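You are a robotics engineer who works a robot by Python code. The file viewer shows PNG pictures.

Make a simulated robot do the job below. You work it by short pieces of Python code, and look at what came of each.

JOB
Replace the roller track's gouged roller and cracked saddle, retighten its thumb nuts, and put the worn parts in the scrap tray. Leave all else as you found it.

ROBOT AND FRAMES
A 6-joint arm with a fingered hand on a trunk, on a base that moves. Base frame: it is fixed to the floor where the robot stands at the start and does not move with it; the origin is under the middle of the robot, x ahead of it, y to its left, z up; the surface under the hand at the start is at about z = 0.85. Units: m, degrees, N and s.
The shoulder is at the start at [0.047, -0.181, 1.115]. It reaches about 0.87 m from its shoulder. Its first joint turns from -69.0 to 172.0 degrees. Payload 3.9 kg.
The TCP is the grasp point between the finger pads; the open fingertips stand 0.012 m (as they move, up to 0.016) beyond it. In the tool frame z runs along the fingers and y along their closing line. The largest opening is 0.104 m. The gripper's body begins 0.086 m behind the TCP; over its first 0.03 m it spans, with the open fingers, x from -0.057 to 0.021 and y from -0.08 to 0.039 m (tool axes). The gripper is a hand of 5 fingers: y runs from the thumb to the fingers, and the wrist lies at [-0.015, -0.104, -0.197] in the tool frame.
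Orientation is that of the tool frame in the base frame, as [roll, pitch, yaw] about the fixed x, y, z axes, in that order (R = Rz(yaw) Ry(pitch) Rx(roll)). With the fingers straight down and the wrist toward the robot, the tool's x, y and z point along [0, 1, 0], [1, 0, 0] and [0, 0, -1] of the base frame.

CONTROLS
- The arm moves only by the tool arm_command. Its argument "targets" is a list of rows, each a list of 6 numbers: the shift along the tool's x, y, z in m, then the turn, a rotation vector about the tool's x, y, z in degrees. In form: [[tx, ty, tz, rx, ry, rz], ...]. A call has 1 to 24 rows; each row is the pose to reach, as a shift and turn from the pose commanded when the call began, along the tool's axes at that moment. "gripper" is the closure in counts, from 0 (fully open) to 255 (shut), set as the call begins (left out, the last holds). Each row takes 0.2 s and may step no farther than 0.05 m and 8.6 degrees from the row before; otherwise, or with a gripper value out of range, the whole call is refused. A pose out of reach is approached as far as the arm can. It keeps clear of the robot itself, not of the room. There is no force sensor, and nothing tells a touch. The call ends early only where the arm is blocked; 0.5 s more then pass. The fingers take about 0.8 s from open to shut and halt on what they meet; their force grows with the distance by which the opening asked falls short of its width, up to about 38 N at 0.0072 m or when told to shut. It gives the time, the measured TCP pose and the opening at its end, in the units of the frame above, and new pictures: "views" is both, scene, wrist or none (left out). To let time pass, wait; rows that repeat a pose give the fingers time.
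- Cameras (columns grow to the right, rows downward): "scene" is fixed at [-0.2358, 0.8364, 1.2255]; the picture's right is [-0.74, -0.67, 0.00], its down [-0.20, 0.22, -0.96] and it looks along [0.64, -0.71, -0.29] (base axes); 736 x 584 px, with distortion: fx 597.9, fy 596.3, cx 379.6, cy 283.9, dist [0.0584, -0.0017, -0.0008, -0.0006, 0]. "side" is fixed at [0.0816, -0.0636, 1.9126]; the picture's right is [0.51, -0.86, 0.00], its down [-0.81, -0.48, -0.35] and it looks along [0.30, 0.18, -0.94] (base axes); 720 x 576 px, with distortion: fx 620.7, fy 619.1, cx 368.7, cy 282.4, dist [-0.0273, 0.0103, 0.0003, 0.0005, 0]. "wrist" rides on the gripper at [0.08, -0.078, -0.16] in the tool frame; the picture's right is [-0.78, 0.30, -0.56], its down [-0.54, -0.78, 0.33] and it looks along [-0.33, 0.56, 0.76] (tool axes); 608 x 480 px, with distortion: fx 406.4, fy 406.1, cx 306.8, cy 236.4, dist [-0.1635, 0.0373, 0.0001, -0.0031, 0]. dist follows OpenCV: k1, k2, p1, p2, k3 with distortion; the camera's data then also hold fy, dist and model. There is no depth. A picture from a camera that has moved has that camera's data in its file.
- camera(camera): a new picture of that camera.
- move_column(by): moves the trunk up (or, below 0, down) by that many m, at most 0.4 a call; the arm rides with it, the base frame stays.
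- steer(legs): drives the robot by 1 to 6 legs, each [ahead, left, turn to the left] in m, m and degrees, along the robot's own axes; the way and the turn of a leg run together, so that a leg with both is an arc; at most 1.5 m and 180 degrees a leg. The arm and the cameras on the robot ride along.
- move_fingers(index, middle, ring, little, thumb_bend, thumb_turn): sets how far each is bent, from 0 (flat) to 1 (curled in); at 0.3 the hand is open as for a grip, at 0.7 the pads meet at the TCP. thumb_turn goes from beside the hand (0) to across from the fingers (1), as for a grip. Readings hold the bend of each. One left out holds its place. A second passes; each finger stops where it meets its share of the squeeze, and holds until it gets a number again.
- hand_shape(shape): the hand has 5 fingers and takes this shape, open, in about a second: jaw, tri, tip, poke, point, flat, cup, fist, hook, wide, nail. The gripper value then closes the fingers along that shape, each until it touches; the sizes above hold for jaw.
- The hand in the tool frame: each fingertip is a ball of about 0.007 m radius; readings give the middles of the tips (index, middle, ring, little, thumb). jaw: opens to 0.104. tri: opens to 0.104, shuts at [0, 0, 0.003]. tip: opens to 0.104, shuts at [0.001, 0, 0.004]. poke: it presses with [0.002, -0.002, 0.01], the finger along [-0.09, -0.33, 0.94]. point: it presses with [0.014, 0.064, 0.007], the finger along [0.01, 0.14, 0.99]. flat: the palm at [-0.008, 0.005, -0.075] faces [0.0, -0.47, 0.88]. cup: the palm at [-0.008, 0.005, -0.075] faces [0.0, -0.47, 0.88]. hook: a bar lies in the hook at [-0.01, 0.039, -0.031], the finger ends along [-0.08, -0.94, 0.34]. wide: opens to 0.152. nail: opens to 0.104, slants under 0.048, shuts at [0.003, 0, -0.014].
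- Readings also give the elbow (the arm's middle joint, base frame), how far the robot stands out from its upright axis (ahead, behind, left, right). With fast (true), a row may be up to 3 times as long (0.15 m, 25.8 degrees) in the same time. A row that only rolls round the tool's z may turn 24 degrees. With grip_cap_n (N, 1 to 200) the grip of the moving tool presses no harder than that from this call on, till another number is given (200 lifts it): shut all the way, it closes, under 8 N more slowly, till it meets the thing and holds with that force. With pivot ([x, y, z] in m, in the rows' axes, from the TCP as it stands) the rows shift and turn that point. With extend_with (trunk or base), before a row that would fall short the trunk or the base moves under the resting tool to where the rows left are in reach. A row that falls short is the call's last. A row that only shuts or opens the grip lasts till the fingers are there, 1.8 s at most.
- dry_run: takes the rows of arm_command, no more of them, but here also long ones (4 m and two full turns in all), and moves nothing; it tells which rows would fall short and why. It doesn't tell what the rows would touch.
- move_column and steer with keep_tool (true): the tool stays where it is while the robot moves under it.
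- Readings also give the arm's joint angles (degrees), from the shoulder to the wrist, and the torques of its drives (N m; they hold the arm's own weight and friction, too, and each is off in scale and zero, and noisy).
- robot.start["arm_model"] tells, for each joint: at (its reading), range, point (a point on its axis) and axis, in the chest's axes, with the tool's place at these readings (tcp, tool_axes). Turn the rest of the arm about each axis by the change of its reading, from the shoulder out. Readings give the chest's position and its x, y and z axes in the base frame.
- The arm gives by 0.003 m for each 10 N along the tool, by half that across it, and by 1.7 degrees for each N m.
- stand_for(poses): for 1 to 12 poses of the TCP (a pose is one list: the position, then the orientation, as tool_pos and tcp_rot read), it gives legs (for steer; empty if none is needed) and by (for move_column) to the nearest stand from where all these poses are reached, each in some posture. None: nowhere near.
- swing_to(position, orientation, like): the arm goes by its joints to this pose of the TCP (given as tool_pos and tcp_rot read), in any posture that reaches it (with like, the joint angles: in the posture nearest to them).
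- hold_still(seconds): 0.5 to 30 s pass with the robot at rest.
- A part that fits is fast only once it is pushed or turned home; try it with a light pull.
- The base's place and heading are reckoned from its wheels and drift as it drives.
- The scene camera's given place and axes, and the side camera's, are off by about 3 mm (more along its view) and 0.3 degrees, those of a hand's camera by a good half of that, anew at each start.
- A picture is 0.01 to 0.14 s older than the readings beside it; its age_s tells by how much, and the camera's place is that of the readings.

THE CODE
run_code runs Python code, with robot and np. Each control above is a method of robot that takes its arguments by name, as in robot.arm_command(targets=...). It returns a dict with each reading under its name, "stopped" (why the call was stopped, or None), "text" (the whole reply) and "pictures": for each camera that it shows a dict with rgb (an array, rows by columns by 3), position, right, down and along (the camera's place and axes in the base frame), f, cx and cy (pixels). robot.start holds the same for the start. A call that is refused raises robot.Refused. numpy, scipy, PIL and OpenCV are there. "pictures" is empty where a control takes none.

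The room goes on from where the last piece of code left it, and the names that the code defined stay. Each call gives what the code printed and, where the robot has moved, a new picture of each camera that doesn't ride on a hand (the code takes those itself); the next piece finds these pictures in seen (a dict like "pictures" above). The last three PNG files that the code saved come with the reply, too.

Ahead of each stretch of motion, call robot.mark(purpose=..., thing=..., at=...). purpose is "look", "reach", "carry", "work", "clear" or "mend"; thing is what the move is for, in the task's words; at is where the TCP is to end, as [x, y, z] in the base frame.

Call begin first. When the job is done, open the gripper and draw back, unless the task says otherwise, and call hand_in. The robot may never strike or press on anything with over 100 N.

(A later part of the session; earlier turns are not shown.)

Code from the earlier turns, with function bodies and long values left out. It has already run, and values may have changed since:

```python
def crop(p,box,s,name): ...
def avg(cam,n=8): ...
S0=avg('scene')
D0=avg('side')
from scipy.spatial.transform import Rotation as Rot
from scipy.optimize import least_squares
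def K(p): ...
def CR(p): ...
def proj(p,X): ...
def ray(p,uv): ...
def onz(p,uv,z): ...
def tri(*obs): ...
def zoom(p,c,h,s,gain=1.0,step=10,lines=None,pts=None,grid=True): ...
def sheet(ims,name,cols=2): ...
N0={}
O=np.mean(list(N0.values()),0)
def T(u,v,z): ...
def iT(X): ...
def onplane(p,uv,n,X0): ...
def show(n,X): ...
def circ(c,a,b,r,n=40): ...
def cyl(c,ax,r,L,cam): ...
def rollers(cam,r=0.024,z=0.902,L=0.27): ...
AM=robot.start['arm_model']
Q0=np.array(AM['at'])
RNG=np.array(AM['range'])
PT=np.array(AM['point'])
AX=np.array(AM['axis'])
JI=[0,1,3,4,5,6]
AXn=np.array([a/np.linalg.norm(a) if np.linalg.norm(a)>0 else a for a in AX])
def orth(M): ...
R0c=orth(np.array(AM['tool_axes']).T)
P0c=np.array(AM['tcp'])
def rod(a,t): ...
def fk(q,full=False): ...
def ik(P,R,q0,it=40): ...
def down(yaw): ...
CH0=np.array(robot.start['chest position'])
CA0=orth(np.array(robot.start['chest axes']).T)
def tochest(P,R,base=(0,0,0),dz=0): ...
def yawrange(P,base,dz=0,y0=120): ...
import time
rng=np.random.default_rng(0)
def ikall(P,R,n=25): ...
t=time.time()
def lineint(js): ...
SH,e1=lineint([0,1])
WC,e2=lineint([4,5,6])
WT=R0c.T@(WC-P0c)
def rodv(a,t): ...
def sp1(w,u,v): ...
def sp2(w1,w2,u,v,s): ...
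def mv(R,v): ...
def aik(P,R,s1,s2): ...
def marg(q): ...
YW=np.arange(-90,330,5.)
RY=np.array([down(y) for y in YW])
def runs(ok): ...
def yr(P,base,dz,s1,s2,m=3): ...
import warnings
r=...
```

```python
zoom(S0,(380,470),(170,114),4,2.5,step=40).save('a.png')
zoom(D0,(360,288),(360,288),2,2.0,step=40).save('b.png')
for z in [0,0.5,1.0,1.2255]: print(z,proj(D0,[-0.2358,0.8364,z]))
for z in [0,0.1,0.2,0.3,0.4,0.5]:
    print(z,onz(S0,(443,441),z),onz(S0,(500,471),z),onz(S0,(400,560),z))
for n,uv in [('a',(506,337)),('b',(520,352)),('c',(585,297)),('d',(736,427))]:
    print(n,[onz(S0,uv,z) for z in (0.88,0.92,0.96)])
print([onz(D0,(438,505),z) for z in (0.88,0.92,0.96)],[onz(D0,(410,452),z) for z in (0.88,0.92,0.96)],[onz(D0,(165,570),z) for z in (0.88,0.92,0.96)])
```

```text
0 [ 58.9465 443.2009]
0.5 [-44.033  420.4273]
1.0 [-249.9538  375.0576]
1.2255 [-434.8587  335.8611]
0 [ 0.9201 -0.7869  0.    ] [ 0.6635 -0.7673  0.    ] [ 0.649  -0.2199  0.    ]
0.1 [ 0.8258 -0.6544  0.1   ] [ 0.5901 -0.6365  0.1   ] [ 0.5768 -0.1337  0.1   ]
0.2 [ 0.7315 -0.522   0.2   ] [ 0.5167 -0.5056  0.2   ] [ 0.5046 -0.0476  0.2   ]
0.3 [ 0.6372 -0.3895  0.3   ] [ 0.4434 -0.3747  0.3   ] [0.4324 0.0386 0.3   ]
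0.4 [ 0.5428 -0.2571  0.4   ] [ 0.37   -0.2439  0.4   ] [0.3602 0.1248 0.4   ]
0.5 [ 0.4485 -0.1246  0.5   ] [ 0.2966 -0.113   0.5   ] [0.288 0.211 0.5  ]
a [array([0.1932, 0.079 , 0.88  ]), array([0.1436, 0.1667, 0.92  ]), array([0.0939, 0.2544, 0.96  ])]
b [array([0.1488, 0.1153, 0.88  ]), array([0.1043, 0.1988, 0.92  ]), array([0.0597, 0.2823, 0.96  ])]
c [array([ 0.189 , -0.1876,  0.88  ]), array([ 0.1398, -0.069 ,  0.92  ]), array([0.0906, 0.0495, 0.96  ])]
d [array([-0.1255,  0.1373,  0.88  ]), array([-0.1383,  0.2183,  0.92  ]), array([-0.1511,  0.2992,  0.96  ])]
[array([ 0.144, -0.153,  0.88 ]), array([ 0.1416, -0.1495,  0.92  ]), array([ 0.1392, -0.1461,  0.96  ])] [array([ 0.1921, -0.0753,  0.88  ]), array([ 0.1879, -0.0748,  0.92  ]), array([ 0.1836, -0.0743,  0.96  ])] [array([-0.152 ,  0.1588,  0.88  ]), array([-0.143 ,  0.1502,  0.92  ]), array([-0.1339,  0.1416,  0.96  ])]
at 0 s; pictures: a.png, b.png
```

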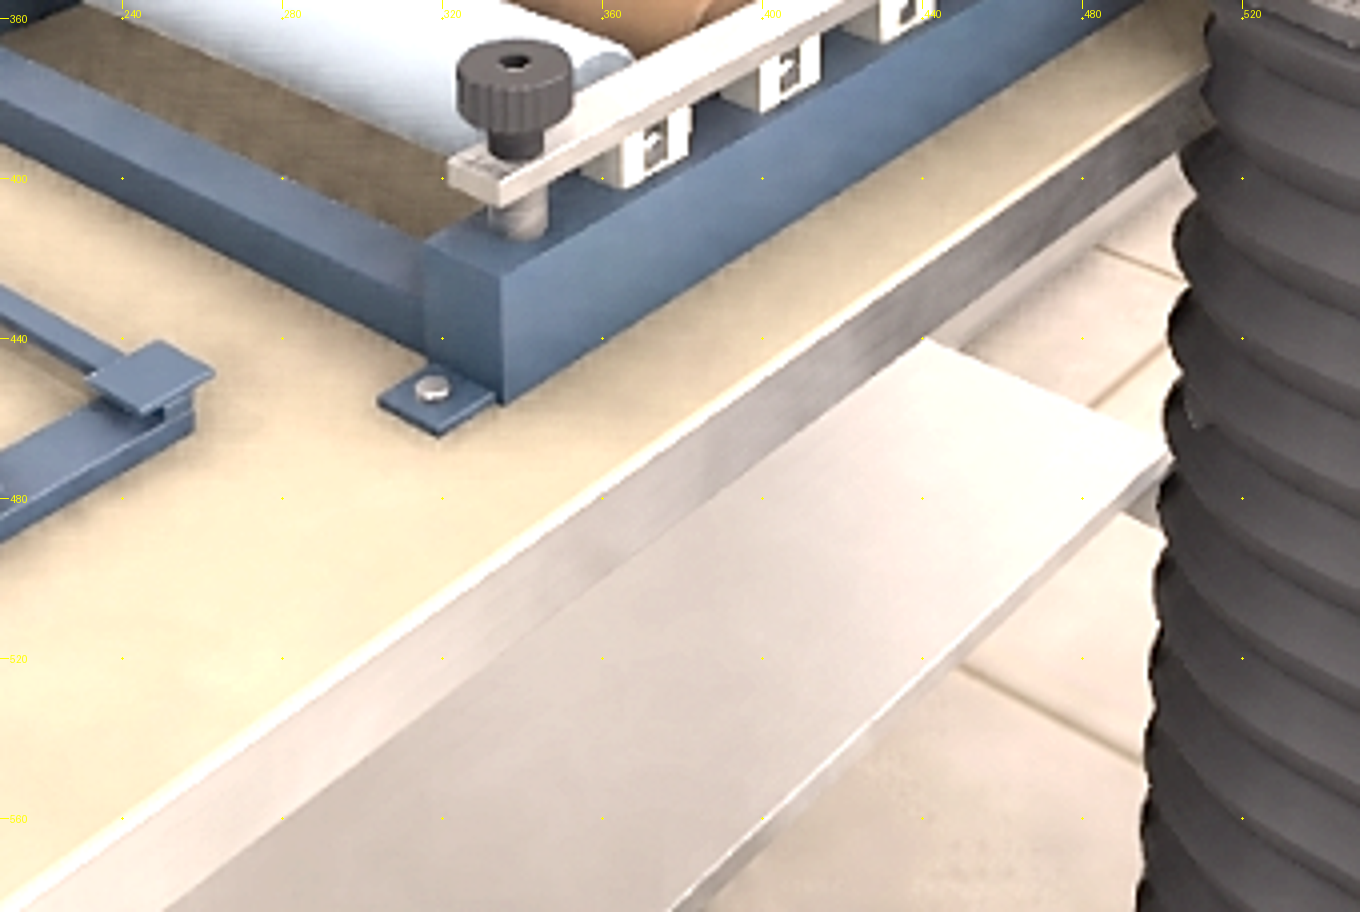

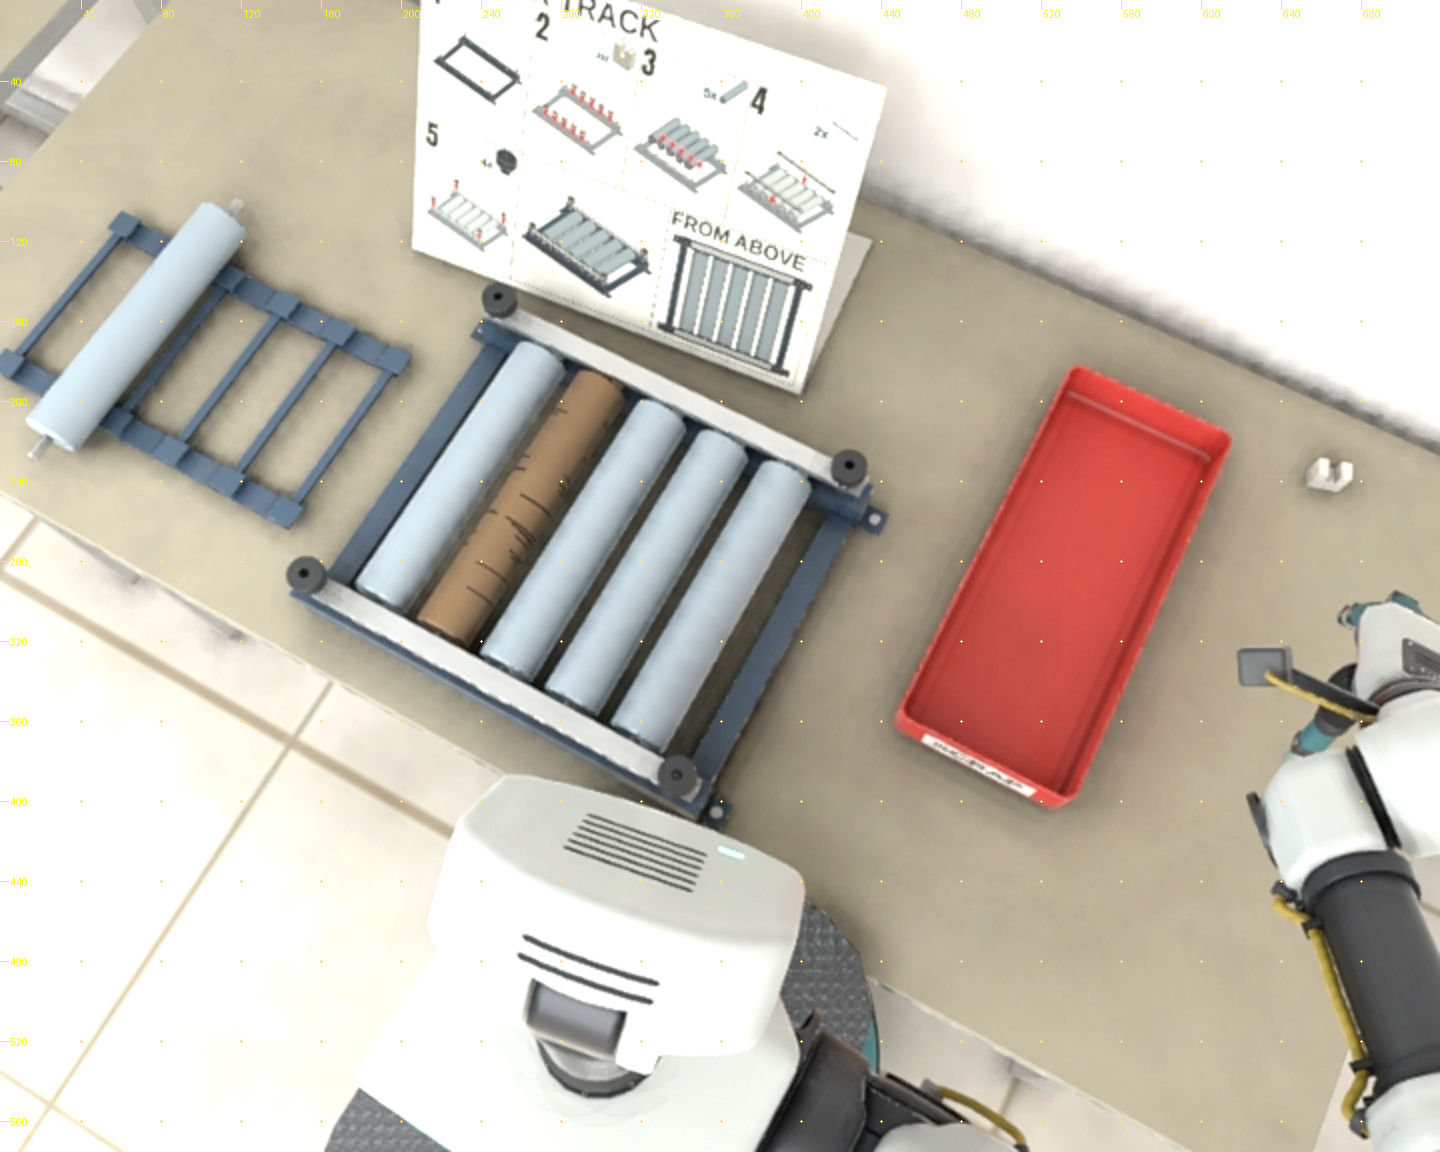

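```python
for uv in [(505,530),(65,290),(120,318)]: show('floor',onz(D0,uv,0))
ZP=0.8688
padsN=[(142,256),(113.5,240),(86,225),(59,210.5),(5,182)]; padsF=[(197,179.5),(168.5,165),(141,152),(115,139),(62,111.8)]
for a,b in zip(padsN,padsF): print(iT(onz(D0,a,ZP)),iT(onz(D0,b,ZP)))
for z in (0.884,):
    a=iT(onz(D0,(16.5,227),z)); b=iT(onz(D0,(118.5,100.5),z)); print(a,b,np.linalg.norm(a-b),(a+b)/2,np.degrees(np.arctan2(*(b-a)[1::-1])))
for z in (0.94,0.90,0.87):
 for dz in [0.12,0.22]:
    ls=[-0.28,-0.32,-0.40,-0.47,-0.58,-0.62,-0.70,-0.8]
    print('z',z,'dz',dz,'  cols l=',ls)
    for x in np.arange(0.75,0.24,-0.05):
        print('%.2f'%x,' '.join('%10s'%(('%d..%d'%r) if (r:=yr(np.array([x,y,z]),(0,0,0),dz,1,1)) else '-') for y in ls))
```

```text
floor [ 0.2355 -0.4276  0.    ] track [-0.1508 -0.6777  0.    ]
floor [0.1542 1.1434 0.    ] track [-0.1649  0.8954  0.    ]
floor [0.1719 0.9256 0.    ] track [-0.1566  0.6771  0.    ]
[-0.1009  0.265   0.8688] [0.0798 0.2652 0.8688]
[-0.0997  0.3307  0.8688] [0.0804 0.3321 0.8688]
[-0.0993  0.3949  0.8688] [0.079  0.3967 0.8688]
[-0.0992  0.459   0.8688] [0.0791 0.46   0.8688]
[-0.1     0.5907  0.8688] [0.0806 0.5941 0.8688]
[-0.1665  0.4964  0.884 ] [0.1502 0.4971 0.884 ] 0.3166751948729793 [-0.0082  0.4968  0.884 ] 0.11428403243970332
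z 0.94 dz 0.12   cols l= [-0.28, -0.32, -0.4, -0.47, -0.58, -0.62, -0.7, -0.8]
0.75    40..130    40..120    45..100          -          -          -          -          -
0.70    15..150    15..145    20..130    25..110          -          -          -          -
0.65   -10..175   -10..165    -5..150     0..130     20..95     35..75          -          -
0.60     5..170     5..170   -30..170   -20..150    -5..115     5..100          -          -
0.55    20..170    25..170    20..170     0..170   -25..130   -15..115     10..85          -
0.50    40..175    45..175    35..175    20..170   -45..145   -35..130   -15..100          -
0.45    60..185    55..185   140..180   140..175      0..40    -15..40   -30..110     10..60
0.40   155..195   165..195   170..190   165..185   145..165    -10..15    -50..20    -10..75
0.35   185..205   190..205   190..205   185..200   160..175   150..165    -35..-5    -30..15
0.30   205..215   210..220   215..225          -   185..190   165..175   -40..-30   -40..-10
0.25   225..230   235..240          -          -   210..215   185..190   -55..-50   -55..-30
z 0.94 dz 0.22   cols l= [-0.28, -0.32, -0.4, -0.47, -0.58, -0.62, -0.7, -0.8]
0.75    55..110    60..105          -          -          -          -          -          -
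0.70    25..140    25..135    30..115     45..90          -          -          -          -
0.65     5..160     5..155     5..135    15..120     45..75          -          -          -
0.60   -20..185   -20..175   -15..155   -10..140    10..100     25..85          -          -
0.55   -10..190   -15..190   -40..180   -30..155   -10..120     0..105     30..60          -
0.50     0..185     0..185    -5..185   -25..175   -30..135   -25..120      0..85          -
0.45     5..190    10..190     5..190    -5..185   -55..145   -40..130   -20..100          -
0.40     5..195    15..195     15..85      5..60    -25..45    -60..45   -35..110      5..55
0.35   140..205   160..205     15..60   160..200    -25..20    -35..15    -50..25    -15..70
0.30   180..215   185..215     15..45   185..215   155..190    -40..-5     -65..0    -30..75
0.25   200..225   205..230   215..235   210..235   170..205   155..185   -80..-25     -40..0
z 0.9 dz 0.12   cols l= [-0.28, -0.32, -0.4, -0.47, -0.58, -0.62, -0.7, -0.8]
0.75    45..125    45..115     55..95          -          -          -          -          -
0.70    20..150    20..140    20..125    30..105          -          -          -          -
0.65    -5..170    -5..165     0..145     5..130     25..90     50..65          -          -
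0.60   -10..185   -30..185   -25..165   -15..145     0..110     10..95          -          -
0.55    10..175    10..175     0..175   -40..165   -20..125   -10..115     15..80          -
0.50    15..180    20..180    20..175     5..170   -40..140   -30..125    -10..95          -
0.45    25..185    35..185     30..90     15..65    -15..55    -50..55   -25..105     15..55
0.40   100..195   155..195   160..195   155..185    -10..25    -20..25    -45..30     -5..70
0.35   175..205   180..205   185..205   180..200   155..175   140..165     -60..5    -25..35
0.30   195..215   205..220   210..220   205..215   175..190   160..175   -50..-20     -35..0
0.25   220..230   225..235   235..245   235..245   195..210   175..185   -55..-45   -50..-20
z 0.9 dz 0.22   cols l= [-0.28, -0.32, -0.4, -0.47, -0.58, -0.62, -0.7, -0.8]
0.75     70..95          -          -          -          -          -          -          -
0.70    35..130    35..125    40..105     65..70          -          -          -          -
0.65    10..155    10..150    15..130    20..110          -          -          -          -
0.60   -15..175   -15..170   -10..150     0..130     20..95     35..70          -          -
0.55   -40..200   -40..190   -35..170   -25..150    -5..110      5..95          -          -
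0.50   -10..190   -15..195   -25..195   -50..165   -25..125   -15..110     10..75          -
0.45    -5..195    -5..195   -10..190   -20..190   -45..140   -35..125    -10..90          -
0.40    -5..200     0..200     0..195   -10..195   -65..155   -55..135   -30..100     25..40
0.35    -5..205     5..205      5..80     -5..60    -35..40    -75..35   -45..110     -5..60
0.30   155..215      5..95      5..65     -5..40    -35..15    -50..10    -60..15    -20..70
0.25   180..225   190..230      5..50   190..230   155..205   -60..-10    -75..-5    -35..40
z 0.87 dz 0.12   cols l= [-0.28, -0.32, -0.4, -0.47, -0.58, -0.62, -0.7, -0.8]
0.75    50..120    50..110     65..85          -          -          -          -          -
0.70    20..145    20..140    25..120    35..100          -          -          -          -
0.65     0..165     0..160     0..140    10..125     35..85          -          -          -
0.60   -25..190   -25..180   -20..160   -15..140     5..105     15..90          -          -
0.55     0..180    -5..180   -15..185   -35..160   -15..125    -5..110     20..70          -
0.50     5..180    10..180     5..180    -5..180   -35..140   -25..125     -5..90          -
0.45    10..190    20..190    20..185      5..80    -35..70   -45..135   -25..105     30..40
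0.40    15..195    25..105     25..70     10..50    -15..35    -35..30    -40..45      0..65
0.35   165..205   170..205   175..205   170..200   145..175     -25..5    -55..10    -20..75
0.30   190..215   195..220   200..220   195..215   165..190   150..175   -70..-10    -35..10
0.25   210..230   215..230   225..240   225..240   185..205   165..185   -65..-35   -45..-10
z 0.87 dz 0.22   cols l= [-0.28, -0.32, -0.4, -0.47, -0.58, -0.62, -0.7, -0.8]
0.75          -          -          -          -          -          -          -          -
0.70    40..125    45..115     55..95          -          -          -          -          -
0.65    15..150    15..140    20..125    30..100          -          -          -          -
0.60    -5..170    -5..160    -5..145     5..125     30..85          -          -          -
0.55   -30..195   -30..185   -25..165   -20..140     0..105     15..85          -          -
0.50   -25..200   -30..215   -50..185   -40..160   -20..120   -10..105     20..65          -
0.45   -15..200   -15..200   -20..200   -65..180   -40..135   -30..115     -5..85          -
0.40   -10..200   -10..200   -10..200   -20..200   -60..145   -45..130    -20..95          -
0.35   -10..205    -5..210    -5..205    -15..85    -80..70    -65..75   -40..105      5..50
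0.30   -10..215    -5..215     -5..80    -15..55    -50..35    -85..30    -55..60    -10..60
0.25   -10..140    -5..105     -5..70    -20..40   140..210     -80..5    -65..10    -25..65
at 0 s; pictures: none, as the robot has not moved
```

```python
for z in (0.15,0.25,0.35): X=onz(D0,(438,528),z); print(X,np.linalg.norm(X[:2]))
def stand(u,v,h): X=T(u,v,0); return (X[0],X[1],h)
YW=np.arange(-90,400,5.); RY=np.array([down(y) for y in YW])
for names,ur,vs in [(['NR','FR'],-0.475,np.arange(-0.75,-0.2,0.025)),(['NL','FL'],-0.46,np.arange(-0.4,0.2,0.025))]:
    for h in [45,60,75,92.45,105]:
        res=[]
        for v in vs:
            rs=[]
            for k in names:
                a=yr(N0[k]-[0,0,0.002],stand(ur,v,h),0.22,1,1,5); b=yr(N0[k]+[0,0,0.015],stand(ur,v,h),0.22,1,1,5)
                rs.append((max(a[0],b[0]),min(a[1],b[1])) if a and b else (0,0))
            res.append((min(r[1]-r[0] for r in rs),round(v,3),rs))
        res.sort(reverse=True); print(names,h,res[:3])
```

```text
[ 0.1373 -0.2439  0.15  ] 0.2799229966302358
[ 0.1342 -0.2337  0.25  ] 0.26946687580301004
[ 0.131  -0.2235  0.35  ] 0.2590313025165728
['NR', 'FR'] 45 [(30, np.float64(-0.225), [(220, 250), (55, 225)]), (25, np.float64(-0.25), [(220, 245), (55, 225)]), (25, np.float64(-0.275), [(215, 240), (50, 225)])]
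['NR', 'FR'] 60 [(75, np.float64(-0.475), [(160, 235), (35, 230)]), (70, np.float64(-0.65), [(180, 250), (105, 185)]), (65, np.float64(-0.5), [(165, 230), (45, 225)])]
['NR', 'FR'] 75 [(135, np.float64(-0.525), [(125, 260), (30, 235)]), (130, np.float64(-0.55), [(125, 255), (40, 230)]), (130, np.float64(-0.575), [(125, 255), (50, 225)])]
['NR', 'FR'] 92.45 [(165, np.float64(-0.625), [(115, 280), (50, 220)]), (155, np.float64(-0.65), [(110, 275), (60, 215)]), (140, np.float64(-0.675), [(105, 275), (70, 210)])]
['NR', 'FR'] 105 [(120, np.float64(-0.725), [(115, 285), (80, 200)]), (105, np.float64(-0.75), [(110, 280), (90, 195)]), (70, np.float64(-0.7), [(120, 200), (70, 140)])]
['NL', 'FL'] 45 [(25, np.float64(0.15), [(230, 255), (60, 225)]), (20, np.float64(0.2), [(250, 270), (60, 135)]), (20, np.float64(0.175), [(240, 260), (60, 225)])]
['NL', 'FL'] 60 [(60, np.float64(-0.125), [(170, 230), (30, 235)]), (60, np.float64(-0.3), [(190, 250), (105, 185)]), (60, np.float64(-0.325), [(190, 265), (115, 175)])]
['NL', 'FL'] 75 [(120, np.float64(-0.175), [(140, 260), (55, 240)]), (120, np.float64(-0.3), [(135, 255), (80, 205)]), (115, np.float64(-0.2), [(140, 255), (40, 235)])]
['NL', 'FL'] 92.45 [(170, np.float64(-0.275), [(110, 280), (50, 225)]), (160, np.float64(-0.3), [(105, 275), (60, 220)]), (145, np.float64(-0.325), [(100, 275), (70, 215)])]
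['NL', 'FL'] 105 [(130, np.float64(-0.375), [(115, 285), (75, 205)]), (110, np.float64(-0.4), [(110, 280), (85, 195)]), (80, np.float64(-0.35), [(120, 290), (65, 145)])]
at 0 s; pictures: none, as the robot has not moved
```

```python
LOG=[]
def keep(r):
    global ST
    ST=r; LOG.append({k:v for k,v in r.items() if k not in('pictures','text')}); return r
def brief(r=None):
    r=r or ST
    print('t',r['clock'],'stop',r['stopped'],'pos',r['tool_pos'],'rot',r['tcp_rot'],'w',r['grip_width'],'\n  q',r['joint angles'],'tq',r['joint torques'],'base',r['robot x, y, heading'],'chest',r['chest position'])
keep(robot.start)
def mark(p,t,at): robot.mark(purpose=p,thing=t,at=[float(round(x,4)) for x in at])
def leg_to(x,y,h,cur=None):
    bx,by,bh=cur or ST['robot x, y, heading']
    d=Rot.from_euler('z',-bh,degrees=True).as_matrix()[:2,:2]@np.array([x-bx,y-by]); t=np.radians(h-bh)
    if abs(t)>1e-4:
        d=(t/(2*np.sin(t/2)))*Rot.from_euler('z',-t/2).as_matrix()[:2,:2]@d
    return [float(d[0]),float(d[1]),float(h-bh)]
mark('reach','near right thumb nut',N0['NR'])
r=keep(robot.move_column(by=0.22)); print(r['text'])
L=leg_to(*stand(-0.475,-0.635,92.45)); print(L,stand(-0.475,-0.635,92.45))
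r=keep(robot.steer(legs=[L])); print(r['text'])
W1=avg('wrist',3); crop(W1,(0,0,608,480),2,'a.png')
```

```text
clock: 4.0
tool_pos: [0.4722, -0.3094, 1.2731]
tcp_rot: [177.8, 0.1, 90.1]
grip_width: 0.1037
shape: jaw
bend: [0.3, 0.3, 0.3, 0.3, 0.3, 0.97]
fingertips: [[0.0062, 0.0585, 0.0026], [-0.0111, 0.0589, 0.0039], [-0.028, 0.0591, -0.0007], [-0.0429, 0.0567, -0.0188], [-0.0002, -0.0583, 0.0019]]
joint angles: [-5.3, 147.9, 0.0, 124.1, 104.7, -23.2, 49.9]
joint torques: [7.56, 5.23, -0.24, -4.96, -0.63, 0.62, 0.14]
elbow: [0.0715, -0.3541, 1.5869]
trunk travel left (down, up): [-0.416, 0.041]
robot x, y, heading: [-0.0003, -0.0028, 0.2]
stands out: [0.547, 0.284, 0.284, 0.435]
chest position: [-0.0277, -0.0037, 1.311]
chest axes: [[1.0, 0.0, -0.0062], [0.0, 1.0, 0.003], [0.0062, -0.003, 1.0]]
stopped: the arm was blocked (the scanner: something stands in the trunk's way); the commanded pose is now the measured one
[-0.38920169072486, -0.23282094813218354, 92.25] (np.float64(-0.09018158472059926), np.float64(-0.39882853008409286), 92.45)
clock: 8.8
tool_pos: [0.1874, 0.0933, 1.2741]
tcp_rot: [177.9, 0.2, -176.6]
grip_width: 0.1037
shape: jaw
bend: [0.3, 0.3, 0.3, 0.3, 0.3, 0.97]
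fingertips: [[0.0062, 0.0585, 0.0026], [-0.0111, 0.0589, 0.0039], [-0.028, 0.0591, -0.0007], [-0.0429, 0.0567, -0.0188], [-0.0002, -0.0583, 0.0019]]
joint angles: [-5.3, 147.9, 0.0, 124.0, 104.9, -23.2, 49.7]
joint torques: [7.0, 5.27, -0.62, -4.78, -0.66, 0.64, 0.21]
elbow: [0.2577, -0.3083, 1.5896]
trunk travel left (down, up): [-0.414, 0.044]
robot x, y, heading: [-0.0959, -0.3946, 93.4]
stands out: [0.547, 0.322, 0.284, 0.436]
chest position: [-0.088, -0.4255, 1.3098]
chest axes: [[-0.0591, 0.9982, -0.0062], [-0.9983, -0.059, 0.0032], [0.0028, 0.0064, 1.0]]
cut short: leg 1
at 9 s; pictures: scene, side, a.png
```

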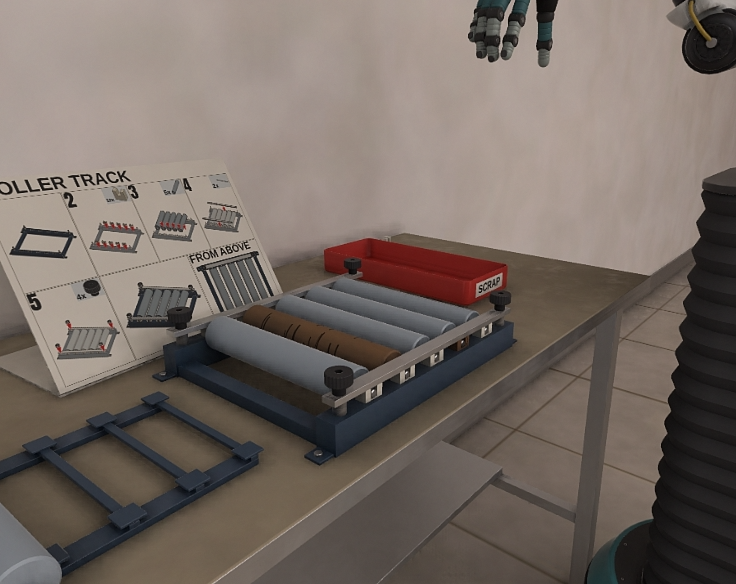

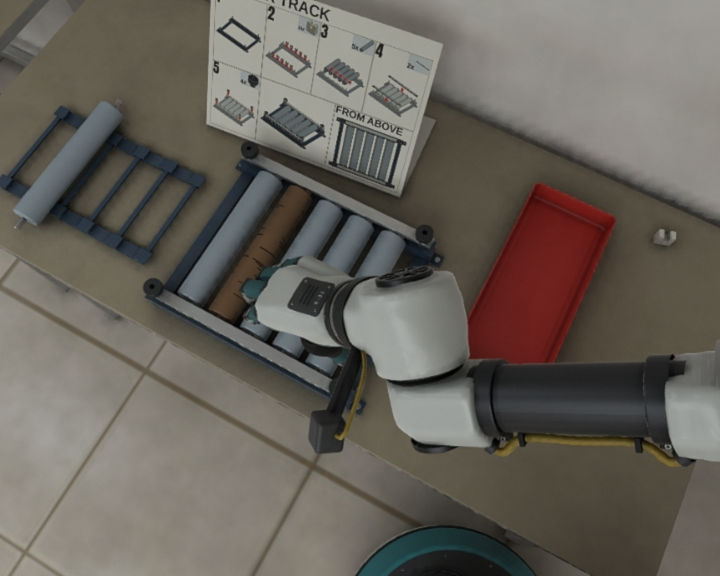

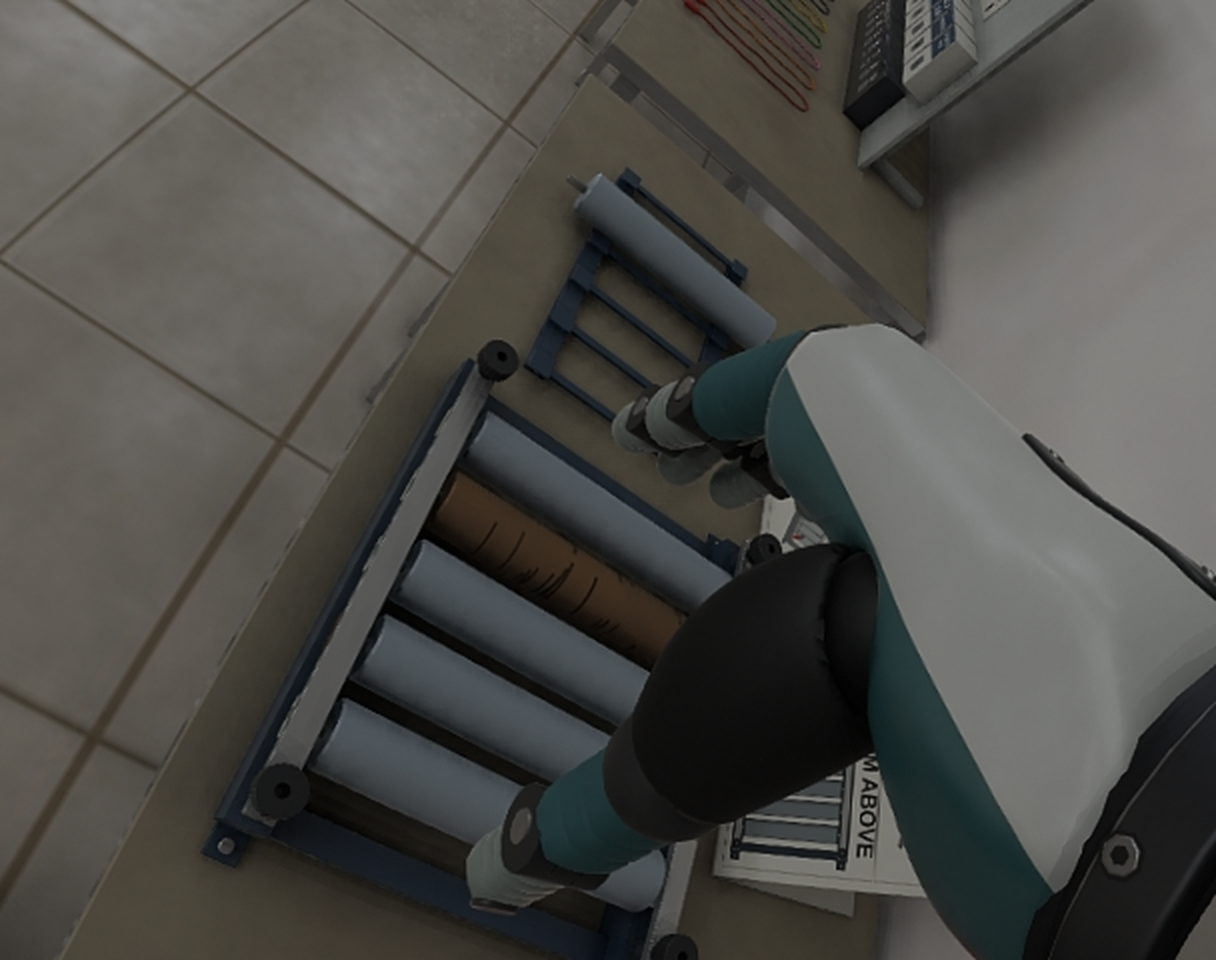

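```python
print(r['stopped'], {k:v for k,v in r.items() if k not in('pictures','text')}.keys())
S1=avg('scene',3); D1=avg('side',3)
sheet([zoom(D1,(490,535),(60,40),7,2.5),zoom(S1,(610,540),(60,40),7,2.5),zoom(S1,(610,320),(60,40),7,2.5)],'a.png')
for uv in [(597,330),(614,318),(621,310)]: print(iT(onz(S1,uv,0.82)))
for z in (0.1,0.2,0.3):
    pts=np.array([onz(D1,uv,z) for uv in [(357,574),(385,545),(420,529),(455,526),(490,535),(520,555),(535,574)]])[:,:2]
    A=np.c_[2*pts,np.ones(len(pts))]; s=np.linalg.lstsq(A,(pts**2).sum(1),rcond=None)[0]; print(z,s[:2],np.sqrt(s[2]+s[:2]@s[:2]))
print(proj(W1,np.array(list(N0.values()))))
sheet([zoom(W1,c,20,15,2.5) for c in [(140,395),(248,180),(382,275),(337,472)]],'b.png')
```

```text
None dict_keys(['stopped', 'clock', 'tool_pos', 'tcp_rot', 'grip_width', 'shape', 'bend', 'fingertips', 'joint angles', 'joint torques', 'elbow', 'trunk travel left (down, up)', 'robot x, y, heading', 'stands out', 'chest position', 'chest axes', 'cut short'])
[-0.2129 -0.442   0.82  ]
[-0.2139 -0.5257  0.82  ]
[-0.2081 -0.5812  0.82  ]
0.1 [-0.0973 -0.4116] 0.29302350439190133
0.2 [-0.0875 -0.3924] 0.2768575822694311
0.3 [-0.0776 -0.3732] 0.2606916601469602
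[[258.4137 184.5167]
 [393.0423 281.6948]
 [146.4935 403.4734]
 [346.8668 488.6429]]
at 9 s; pictures: a.png, b.png
```

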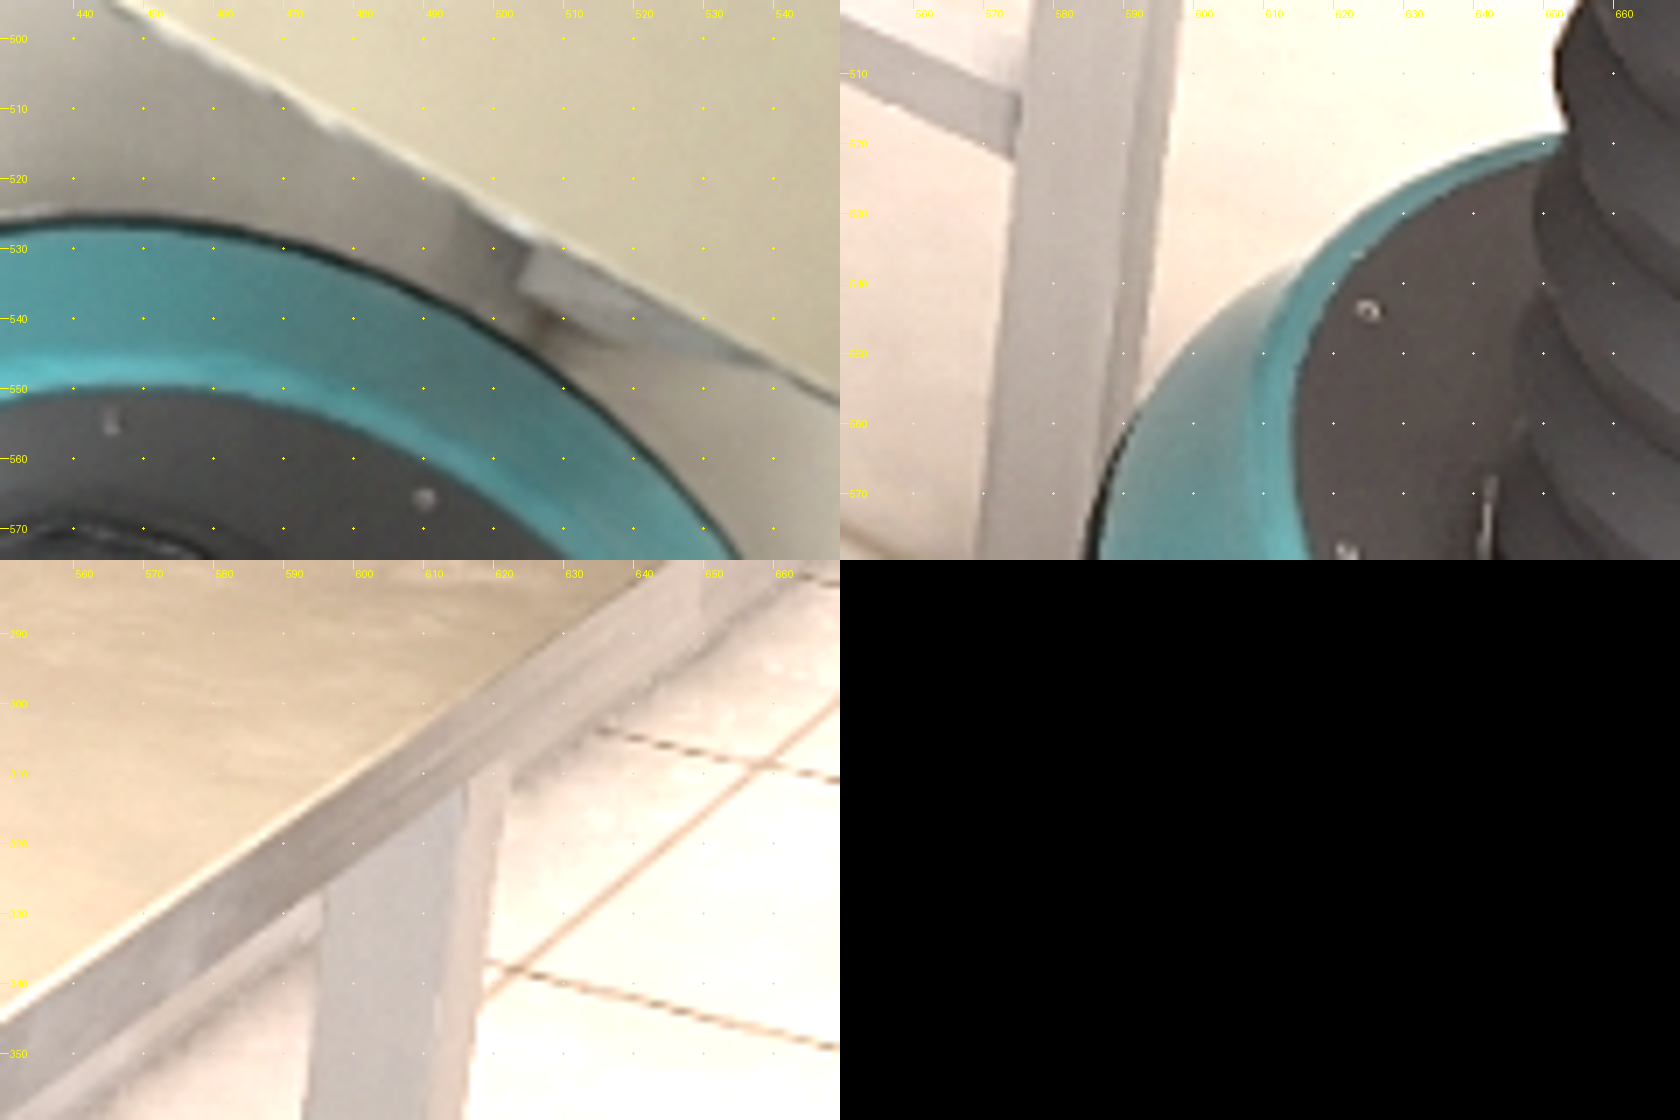

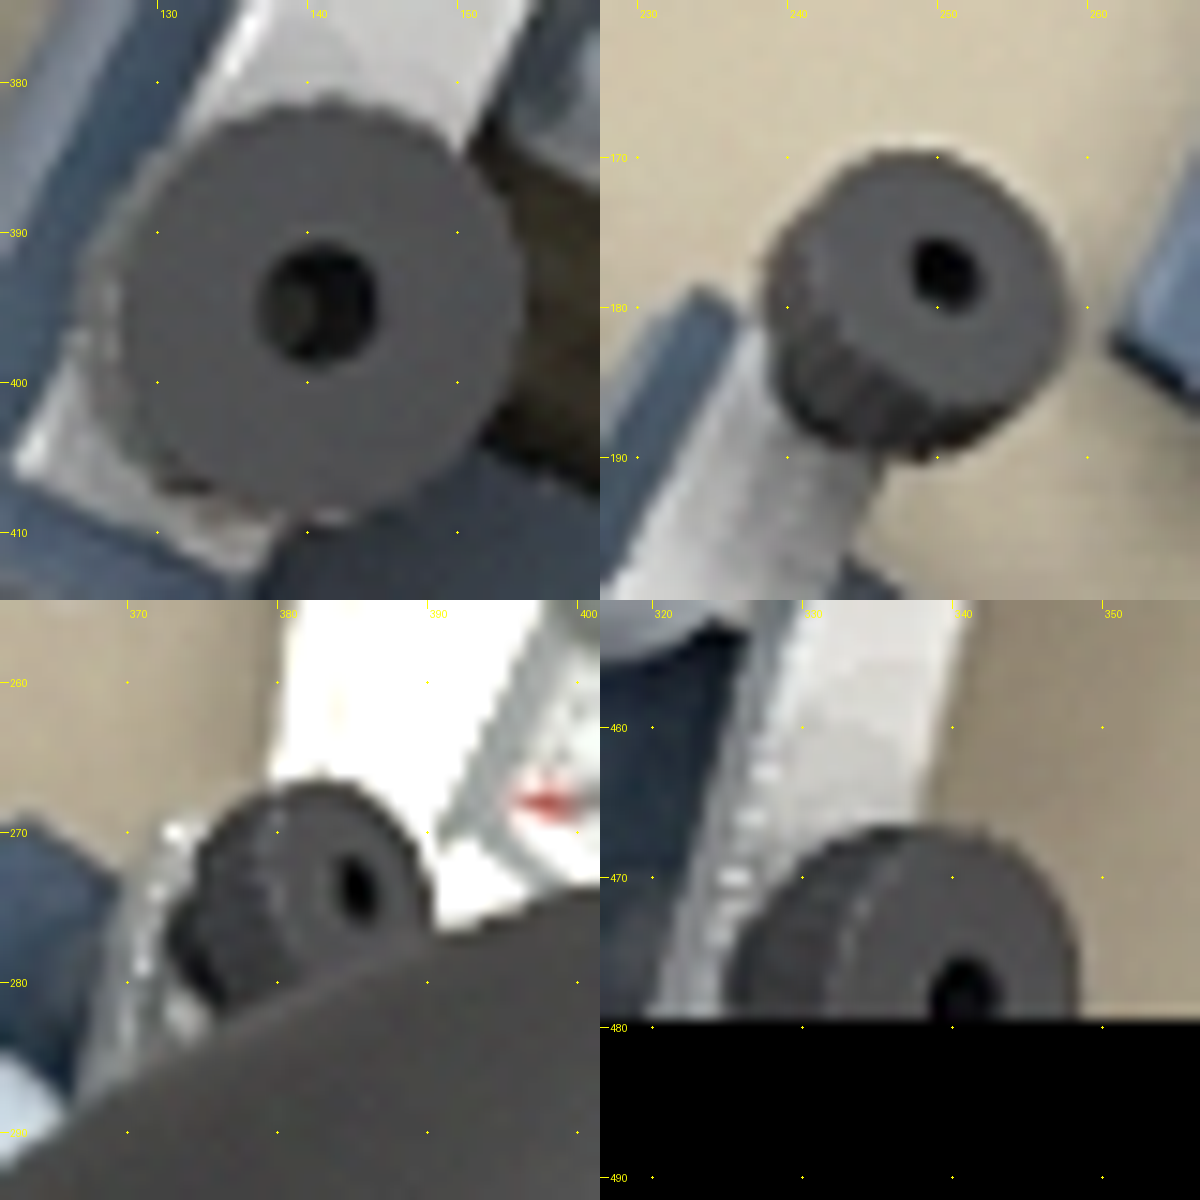

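```python
def Rz(d): return Rot.from_euler('z',d,degrees=True).as_matrix()
def toolR(r=None): return Rot.from_euler('xyz',(r or ST)['tcp_rot'],degrees=True).as_matrix()
def toolP(r=None): return np.array((r or ST)['tool_pos'])
def chest(r=None):
    r=r or ST; return np.array(r['chest position']),orth(np.array(r['chest axes']).T)
# landmarks in the track's frame
LM={'NL':[-0.1517,0.178,0.9454],'FL':[0.1517,0.178,0.9454],'NR':[-0.1517,-0.178,0.9454],'FR':[0.1517,-0.178,0.9454]}
FR_=[np.array([O[0],O[1],2.45])]   # track pose per stand
SI=1; FR_.append(FR_[0].copy())
def W(X,s=None):
    f=FR_[SI if s is None else s]; return np.asarray(X,float)@Rz(f[2]).T+[f[0],f[1],0]
def iW(X,s=None):
    f=FR_[SI if s is None else s]; return (np.asarray(X,float)-[f[0],f[1],0])@Rz(f[2])
ob={'NR':(140.7,394.8),'NL':(250.5,177.8),'FL':(385.4,273.9),'FR':(340.8,478.4)}
def res(x):
    return np.concatenate([proj(W1,Rz(x[2])@np.array(LM[k])+[x[0],x[1],x[3]])-uv for k,uv in ob.items()])
s=least_squares(res,list(FR_[0])+[0],x_scale=[1e-3,1e-3,.1,1e-3]); print(s.x,s.fun)
FR_[1]=s.x[:3].copy()
def qsol(P,R,ch=None,s1=1,s2=1):
    c,A=ch or chest(); P=np.asarray(P,float); R=np.asarray(R)
    if R.ndim==3 and P.ndim==1: P=np.broadcast_to(P,(len(R),3))
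    return aik((P-c)@A,A.T@R,s1,s2)
print(qsol(toolP()[None],toolR()[None]),ST['joint angles'])
def yrange(P,ch=None,m=3):
    q=qsol(P,RY,ch); ok=marg(q)>m; jump=np.r_[False,np.abs(np.diff(q,axis=0)).max(1)>25]; b=runs(ok&~jump)
    return (int(YW[b[1]]),int(YW[b[2]])) if b[0] else None
for k in ['NR','FR']:
    print(k,[(dz,yrange(W(LM[k])+[0,0,dz])) for dz in (-0.07,-0.005,0.02,0.05,0.1,0.2,0.3)])
print(qsol(W(LM['NR']),np.array([down(y) for y in range(90,300,15)])).round(0))
print(qsol(W(LM['FR']),np.array([down(y) for y in range(60,230,15)])).round(0))
```

```text
[ 0.3449  0.2641  3.4206 -0.0068] [-0.0139  0.1316  0.11    0.1077  0.2367 -0.2576 -0.2691 -0.0656]
[[  52.3967   36.4639    0.      123.4039   47.3507 -128.3295   24.3619]] [-5.3, 147.9, 0.0, 124.0, 104.9, -23.2, 49.7]
NR [(-0.07, (80, 285)), (-0.005, (100, 275)), (0.02, (110, 275)), (0.05, (130, 270)), (0.1, (155, 265)), (0.2, (175, 255)), (0.3, (200, 235))]
FR [(-0.07, (80, 200)), (-0.005, (65, 215)), (0.02, (65, 215)), (0.05, (60, 220)), (0.1, (55, 225)), (0.2, (100, 165)), (0.3, (130, 210))]
[[  25.    4.    0.   96.  -38. -116.   73.]
 [  20.    5.    0.  104.  -34. -111.   61.]
 [  15.    7.    0.  111.  -26. -106.   51.]
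 [  11.   12.    0.  116.  -15. -101.   42.]
 [   7.   19.    0.  120.   -2.  -96.   36.]
 [   3.   28.    0.  122.   13.  -89.   30.]
 [   1.   37.    0.  121.   27.  -80.   21.]
 [  -0.   44.    0.  118.   42.  -72.    8.]
 [   1.   48.    0.  113.   56.  -69.  -10.]
 [   4.   48.    0.  106.   68.  -72.  -30.]
 [  10.   46.    0.   99.   75.  -81.  -48.]
 [  17.   42.    0.   90.   77.  -93.  -65.]
 [  25.   38.    0.   81.   75. -105.  -81.]
 [  32.   34.    0.   72.   68. -116.  -97.]]
[[ nan  nan  nan  nan  nan  nan  nan]
 [ 46.  35.   0.  47. -13. -93.  81.]
 [ 35.  39.   0.  63.  -4. -92.  72.]
 [ 26.  43.   0.  73.   6. -87.  63.]
 [ 19.  49.   0.  79.  17. -79.  55.]
 [ 12.  55.   0.  82.  28. -70.  45.]
 [  7.  60.   0.  81.  42. -60.  30.]
 [  5.  63.   0.  77.  57. -53.   9.]
 [  8.  63.   0.  70.  73. -53. -18.]
 [ 17.  61.   0.  59.  82. -62. -45.]
 [ 33.  57.   0.  40.  79. -76. -70.]
 [ nan  nan  nan  nan  nan  nan  nan]]
at 9 s; pictures: none, as the robot has not moved
```

```python
def armpts(q,ch=None):
    c,A=ch or chest(); p,R,pts,axs=fk(q,True); w=p+R@WT
    return dict(tcp=A@p+c,R=A@R,elbow=A@pts[2]+c,wrist=A@w+c,sh=A@SH+c)
qa=np.array(ST['joint angles']); print(armpts(qa)['tcp'],toolP(),armpts(qa)['elbow'],ST['elbow'])
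Ph=W(LM['NR'])+[0,0,0.08]
qb=qsol(Ph[None],down(155)[None])[0]; print(qb)
for t in np.linspace(0,1,9):
    a=armpts(qa+(qb-qa)*t); print(round(t,2),iW(a['tcp']),iW(a['elbow']),iW(a['wrist']),a['R'][:,2])
def rows_from(poses,P0,R0):
    return [list(map(float,np.r_[R0.T@(p-P0),Rot.from_matrix(R0.T@R).as_rotvec(degrees=True)])) for p,R in poses]
print(robot.dry_run(targets=rows_from([(Ph,down(155))],toolP(),toolR()))['text'])
```

```text
[0.1849 0.0903 1.2754] [0.1874 0.0933 1.2741] [ 0.2596 -0.3094  1.5865] [0.2577, -0.3083, 1.5896]
[  13.4046   26.1883    0.      127.471     8.4137 -107.5515   34.8173]
0.0 [-0.17   -0.1639  1.2754] [-0.1194 -0.5674  1.5865] [-0.1752 -0.295   1.453 ] [ 0.0037  0.0399 -0.9992]
0.12 [-0.1305 -0.174   1.2542] [-0.052  -0.582   1.5327] [-0.1381 -0.3038  1.4326] [ 0.0343  0.0344 -0.9988]
0.25 [-0.0981 -0.1788  1.2282] [-0.0017 -0.5923  1.4626] [-0.1109 -0.3114  1.4042] [ 0.0662  0.0519 -0.9965]
0.38 [-0.0742 -0.1796  1.1993] [ 0.0281 -0.5965  1.3814] [-0.095  -0.3169  1.3708] [ 0.0951  0.0812 -0.9921]
0.5 [-0.0598 -0.1786  1.1689] [ 0.0352 -0.5937  1.2953] [-0.0913 -0.32    1.3354] [ 0.117   0.1087 -0.9872]
0.62 [-0.0561 -0.1786  1.138 ] [ 0.0191 -0.5839  1.211 ] [-0.0998 -0.3208  1.3011] [ 0.1264  0.1217 -0.9845]
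0.75 [-0.0646 -0.1824  1.1072] [-0.019  -0.5682  1.1347] [-0.1197 -0.3198  1.271 ] [ 0.1161  0.1105 -0.9871]
0.88 [-0.0871 -0.1921  1.0775] [-0.0765 -0.5487  1.0722] [-0.1498 -0.3178  1.2478] [ 0.0768  0.07   -0.9946]
1.0 [-0.1254 -0.209   1.0512] [-0.1493 -0.5279  1.028 ] [-0.1879 -0.3161  1.2338] [ 0. -0. -1.]
every row is in reach
fingertips at the last pose, as now bent (base frame): [[0.221, 0.133, 1.024], [0.237, 0.126, 1.023], [0.252, 0.119, 1.027], [0.265, 0.111, 1.046], [0.177, 0.024, 1.025]]
at 9 s; pictures: scene, side
```

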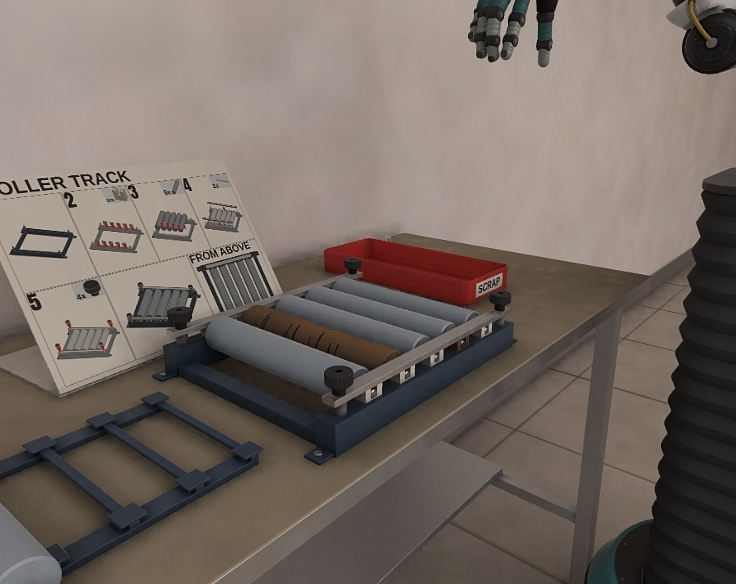

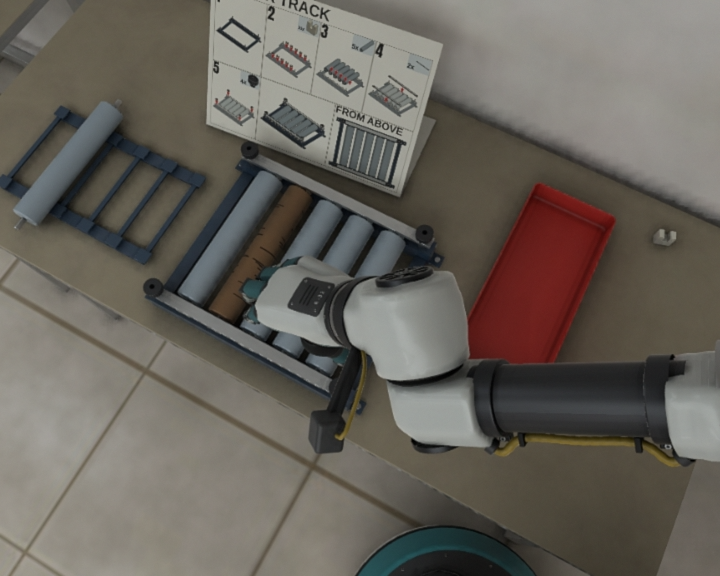

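```python
print(SH,e1,WC,e2,WT)
def fkv(q):
    n=len(q); R=np.tile(np.eye(3),(n,1,1)); p=np.zeros((n,3)); pts=[]; axs=[]
    for j in JI:
        pts.append(R@PT[j]+p); axs.append(R@AXn[j])
        Rj=rodv(AXn[j],np.radians(q[:,j]-Q0[j])); p=mv(R,PT[j]-Rj@PT[j])+p; R=R@Rj
    return R@P0c+p,R@R0c,np.stack(pts,1),np.stack(axs,1)
def ikv(P,R,q,it=25):
    q=np.array(q,float)
    for i in range(it):
        p,r,pts,axs=fkv(q)
        e=np.c_[P-p,0.3*Rot.from_matrix(R@np.swapaxes(r,1,2)).as_rotvec()]
        if np.abs(e).max()<1e-5: break
        J=np.concatenate([np.cross(axs,p[:,None]-pts),0.3*axs],2); J=np.swapaxes(J,1,2)
        dq=np.degrees(mv(np.swapaxes(J,1,2),np.linalg.solve(J@np.swapaxes(J,1,2)+1e-5*np.eye(6),e[...,None])[...,0]))
        m=np.abs(dq).max(1,keepdims=True); q[:,JI]+=dq*np.minimum(1,12/np.maximum(m,1e-9))
    p,r,_,_=fkv(q); bad=np.linalg.norm(P-p,axis=1)+0.3*np.linalg.norm(Rot.from_matrix(R@np.swapaxes(r,1,2)).as_rotvec(),axis=1)>5e-4
    q[bad]=np.nan; return q
def qsol(P,R,ch=None,seed=None):
    c,A=ch or chest(); P=np.asarray(P,float); R=np.asarray(R)
    if R.ndim==2: R=R[None]
    P=np.broadcast_to(P,(len(R),3)); Pc=(P-c)@A; Rc=A.T@R
    q=aik(Pc,Rc,1,1) if seed is None else np.tile(seed,(len(R),1)).astype(float)
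    ok=~np.isnan(q).any(1)
    if not ok.any(): q[:]=[15,40,0,90,20,-80,20]
    else:
        idx=np.where(ok)[0]; q=q[idx[np.abs(np.arange(len(q))[:,None]-idx).argmin(1)]]
    return ikv(Pc,Rc,q)
for k in ['NR','FR']:
    print(k,[(dz,yrange(W(LM[k])+[0,0,dz])) for dz in (-0.07,-0.005,0.02,0.05,0.1,0.2,0.3)])
print(qsol(W(LM['NR']),np.array([down(y) for y in range(90,300,15)])).round(0))
print(qsol(W(LM['FR']),np.array([down(y) for y in range(60,230,15)])).round(0))
print(qsol(Ph,down(155)))
```

```text
[ 0.0385 -0.1779  0.0015] [np.float64(4.023154876544752e-06), np.float64(4.023154876544572e-06)] [ 0.3247 -0.2976  0.1799] [np.float64(0.03084359902259129), np.float64(3.0809054334842875e-05), np.float64(0.030843575157088646)] [ 0.0039 -0.1239 -0.1826]
NR [(-0.07, (70, 280)), (-0.005, (85, 275)), (0.02, (90, 270)), (0.05, (100, 265)), (0.1, (120, 265)), (0.2, (185, 250)), (0.3, None)]
FR [(-0.07, (70, 195)), (-0.005, (55, 210)), (0.02, (55, 210)), (0.05, (50, 215)), (0.1, (45, 220)), (0.2, (45, 160)), (0.3, (85, 210))]
[[  24.   -1.    0.   88.  -41. -110.   79.]
 [  20.   -1.    0.   95.  -38. -103.   66.]
 [  16.    1.    0.  102.  -32.  -97.   53.]
 [  13.    4.    0.  107.  -23.  -93.   42.]
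 [  10.    9.    0.  112.  -11.  -90.   31.]
 [   7.   16.    0.  115.    3.  -87.   22.]
 [   6.   24.    0.  116.   18.  -83.   13.]
 [   5.   31.    0.  115.   33.  -79.    2.]
 [   7.   36.    0.  112.   48.  -78.  -12.]
 [  10.   39.    0.  107.   60.  -81.  -28.]
 [  15.   38.    0.  101.   68.  -88.  -44.]
 [  21.   36.    0.   94.   71.  -98.  -59.]
 [  28.   32.    0.   87.   71. -109.  -73.]
 [  33.   28.    0.   80.   67. -119.  -88.]]
[[ 53.  30.   0.  29. -19. -91.  99.]
 [ 41.  32.   0.  47. -13. -91.  86.]
 [ 33.  35.   0.  59.  -6. -87.  75.]
 [ 26.  39.   0.  68.   2. -82.  65.]
 [ 20.  44.   0.  74.  12. -75.  54.]
 [ 15.  49.   0.  77.  23. -67.  42.]
 [ 12.  54.   0.  77.  36. -60.  27.]
 [ 12.  57.   0.  75.  51. -56.   7.]
 [ 17.  58.   0.  68.  65. -59. -17.]
 [ 27.  56.   0.  57.  72. -67. -42.]
 [ 47.  51.   0.  34.  67. -79. -70.]
 [ nan  nan  nan  nan  nan  nan  nan]]
[[  17.2402   13.2262    0.      119.3104   -4.0342 -103.3596   26.1355]]
at 9 s; pictures: none, as the robot has not moved
```

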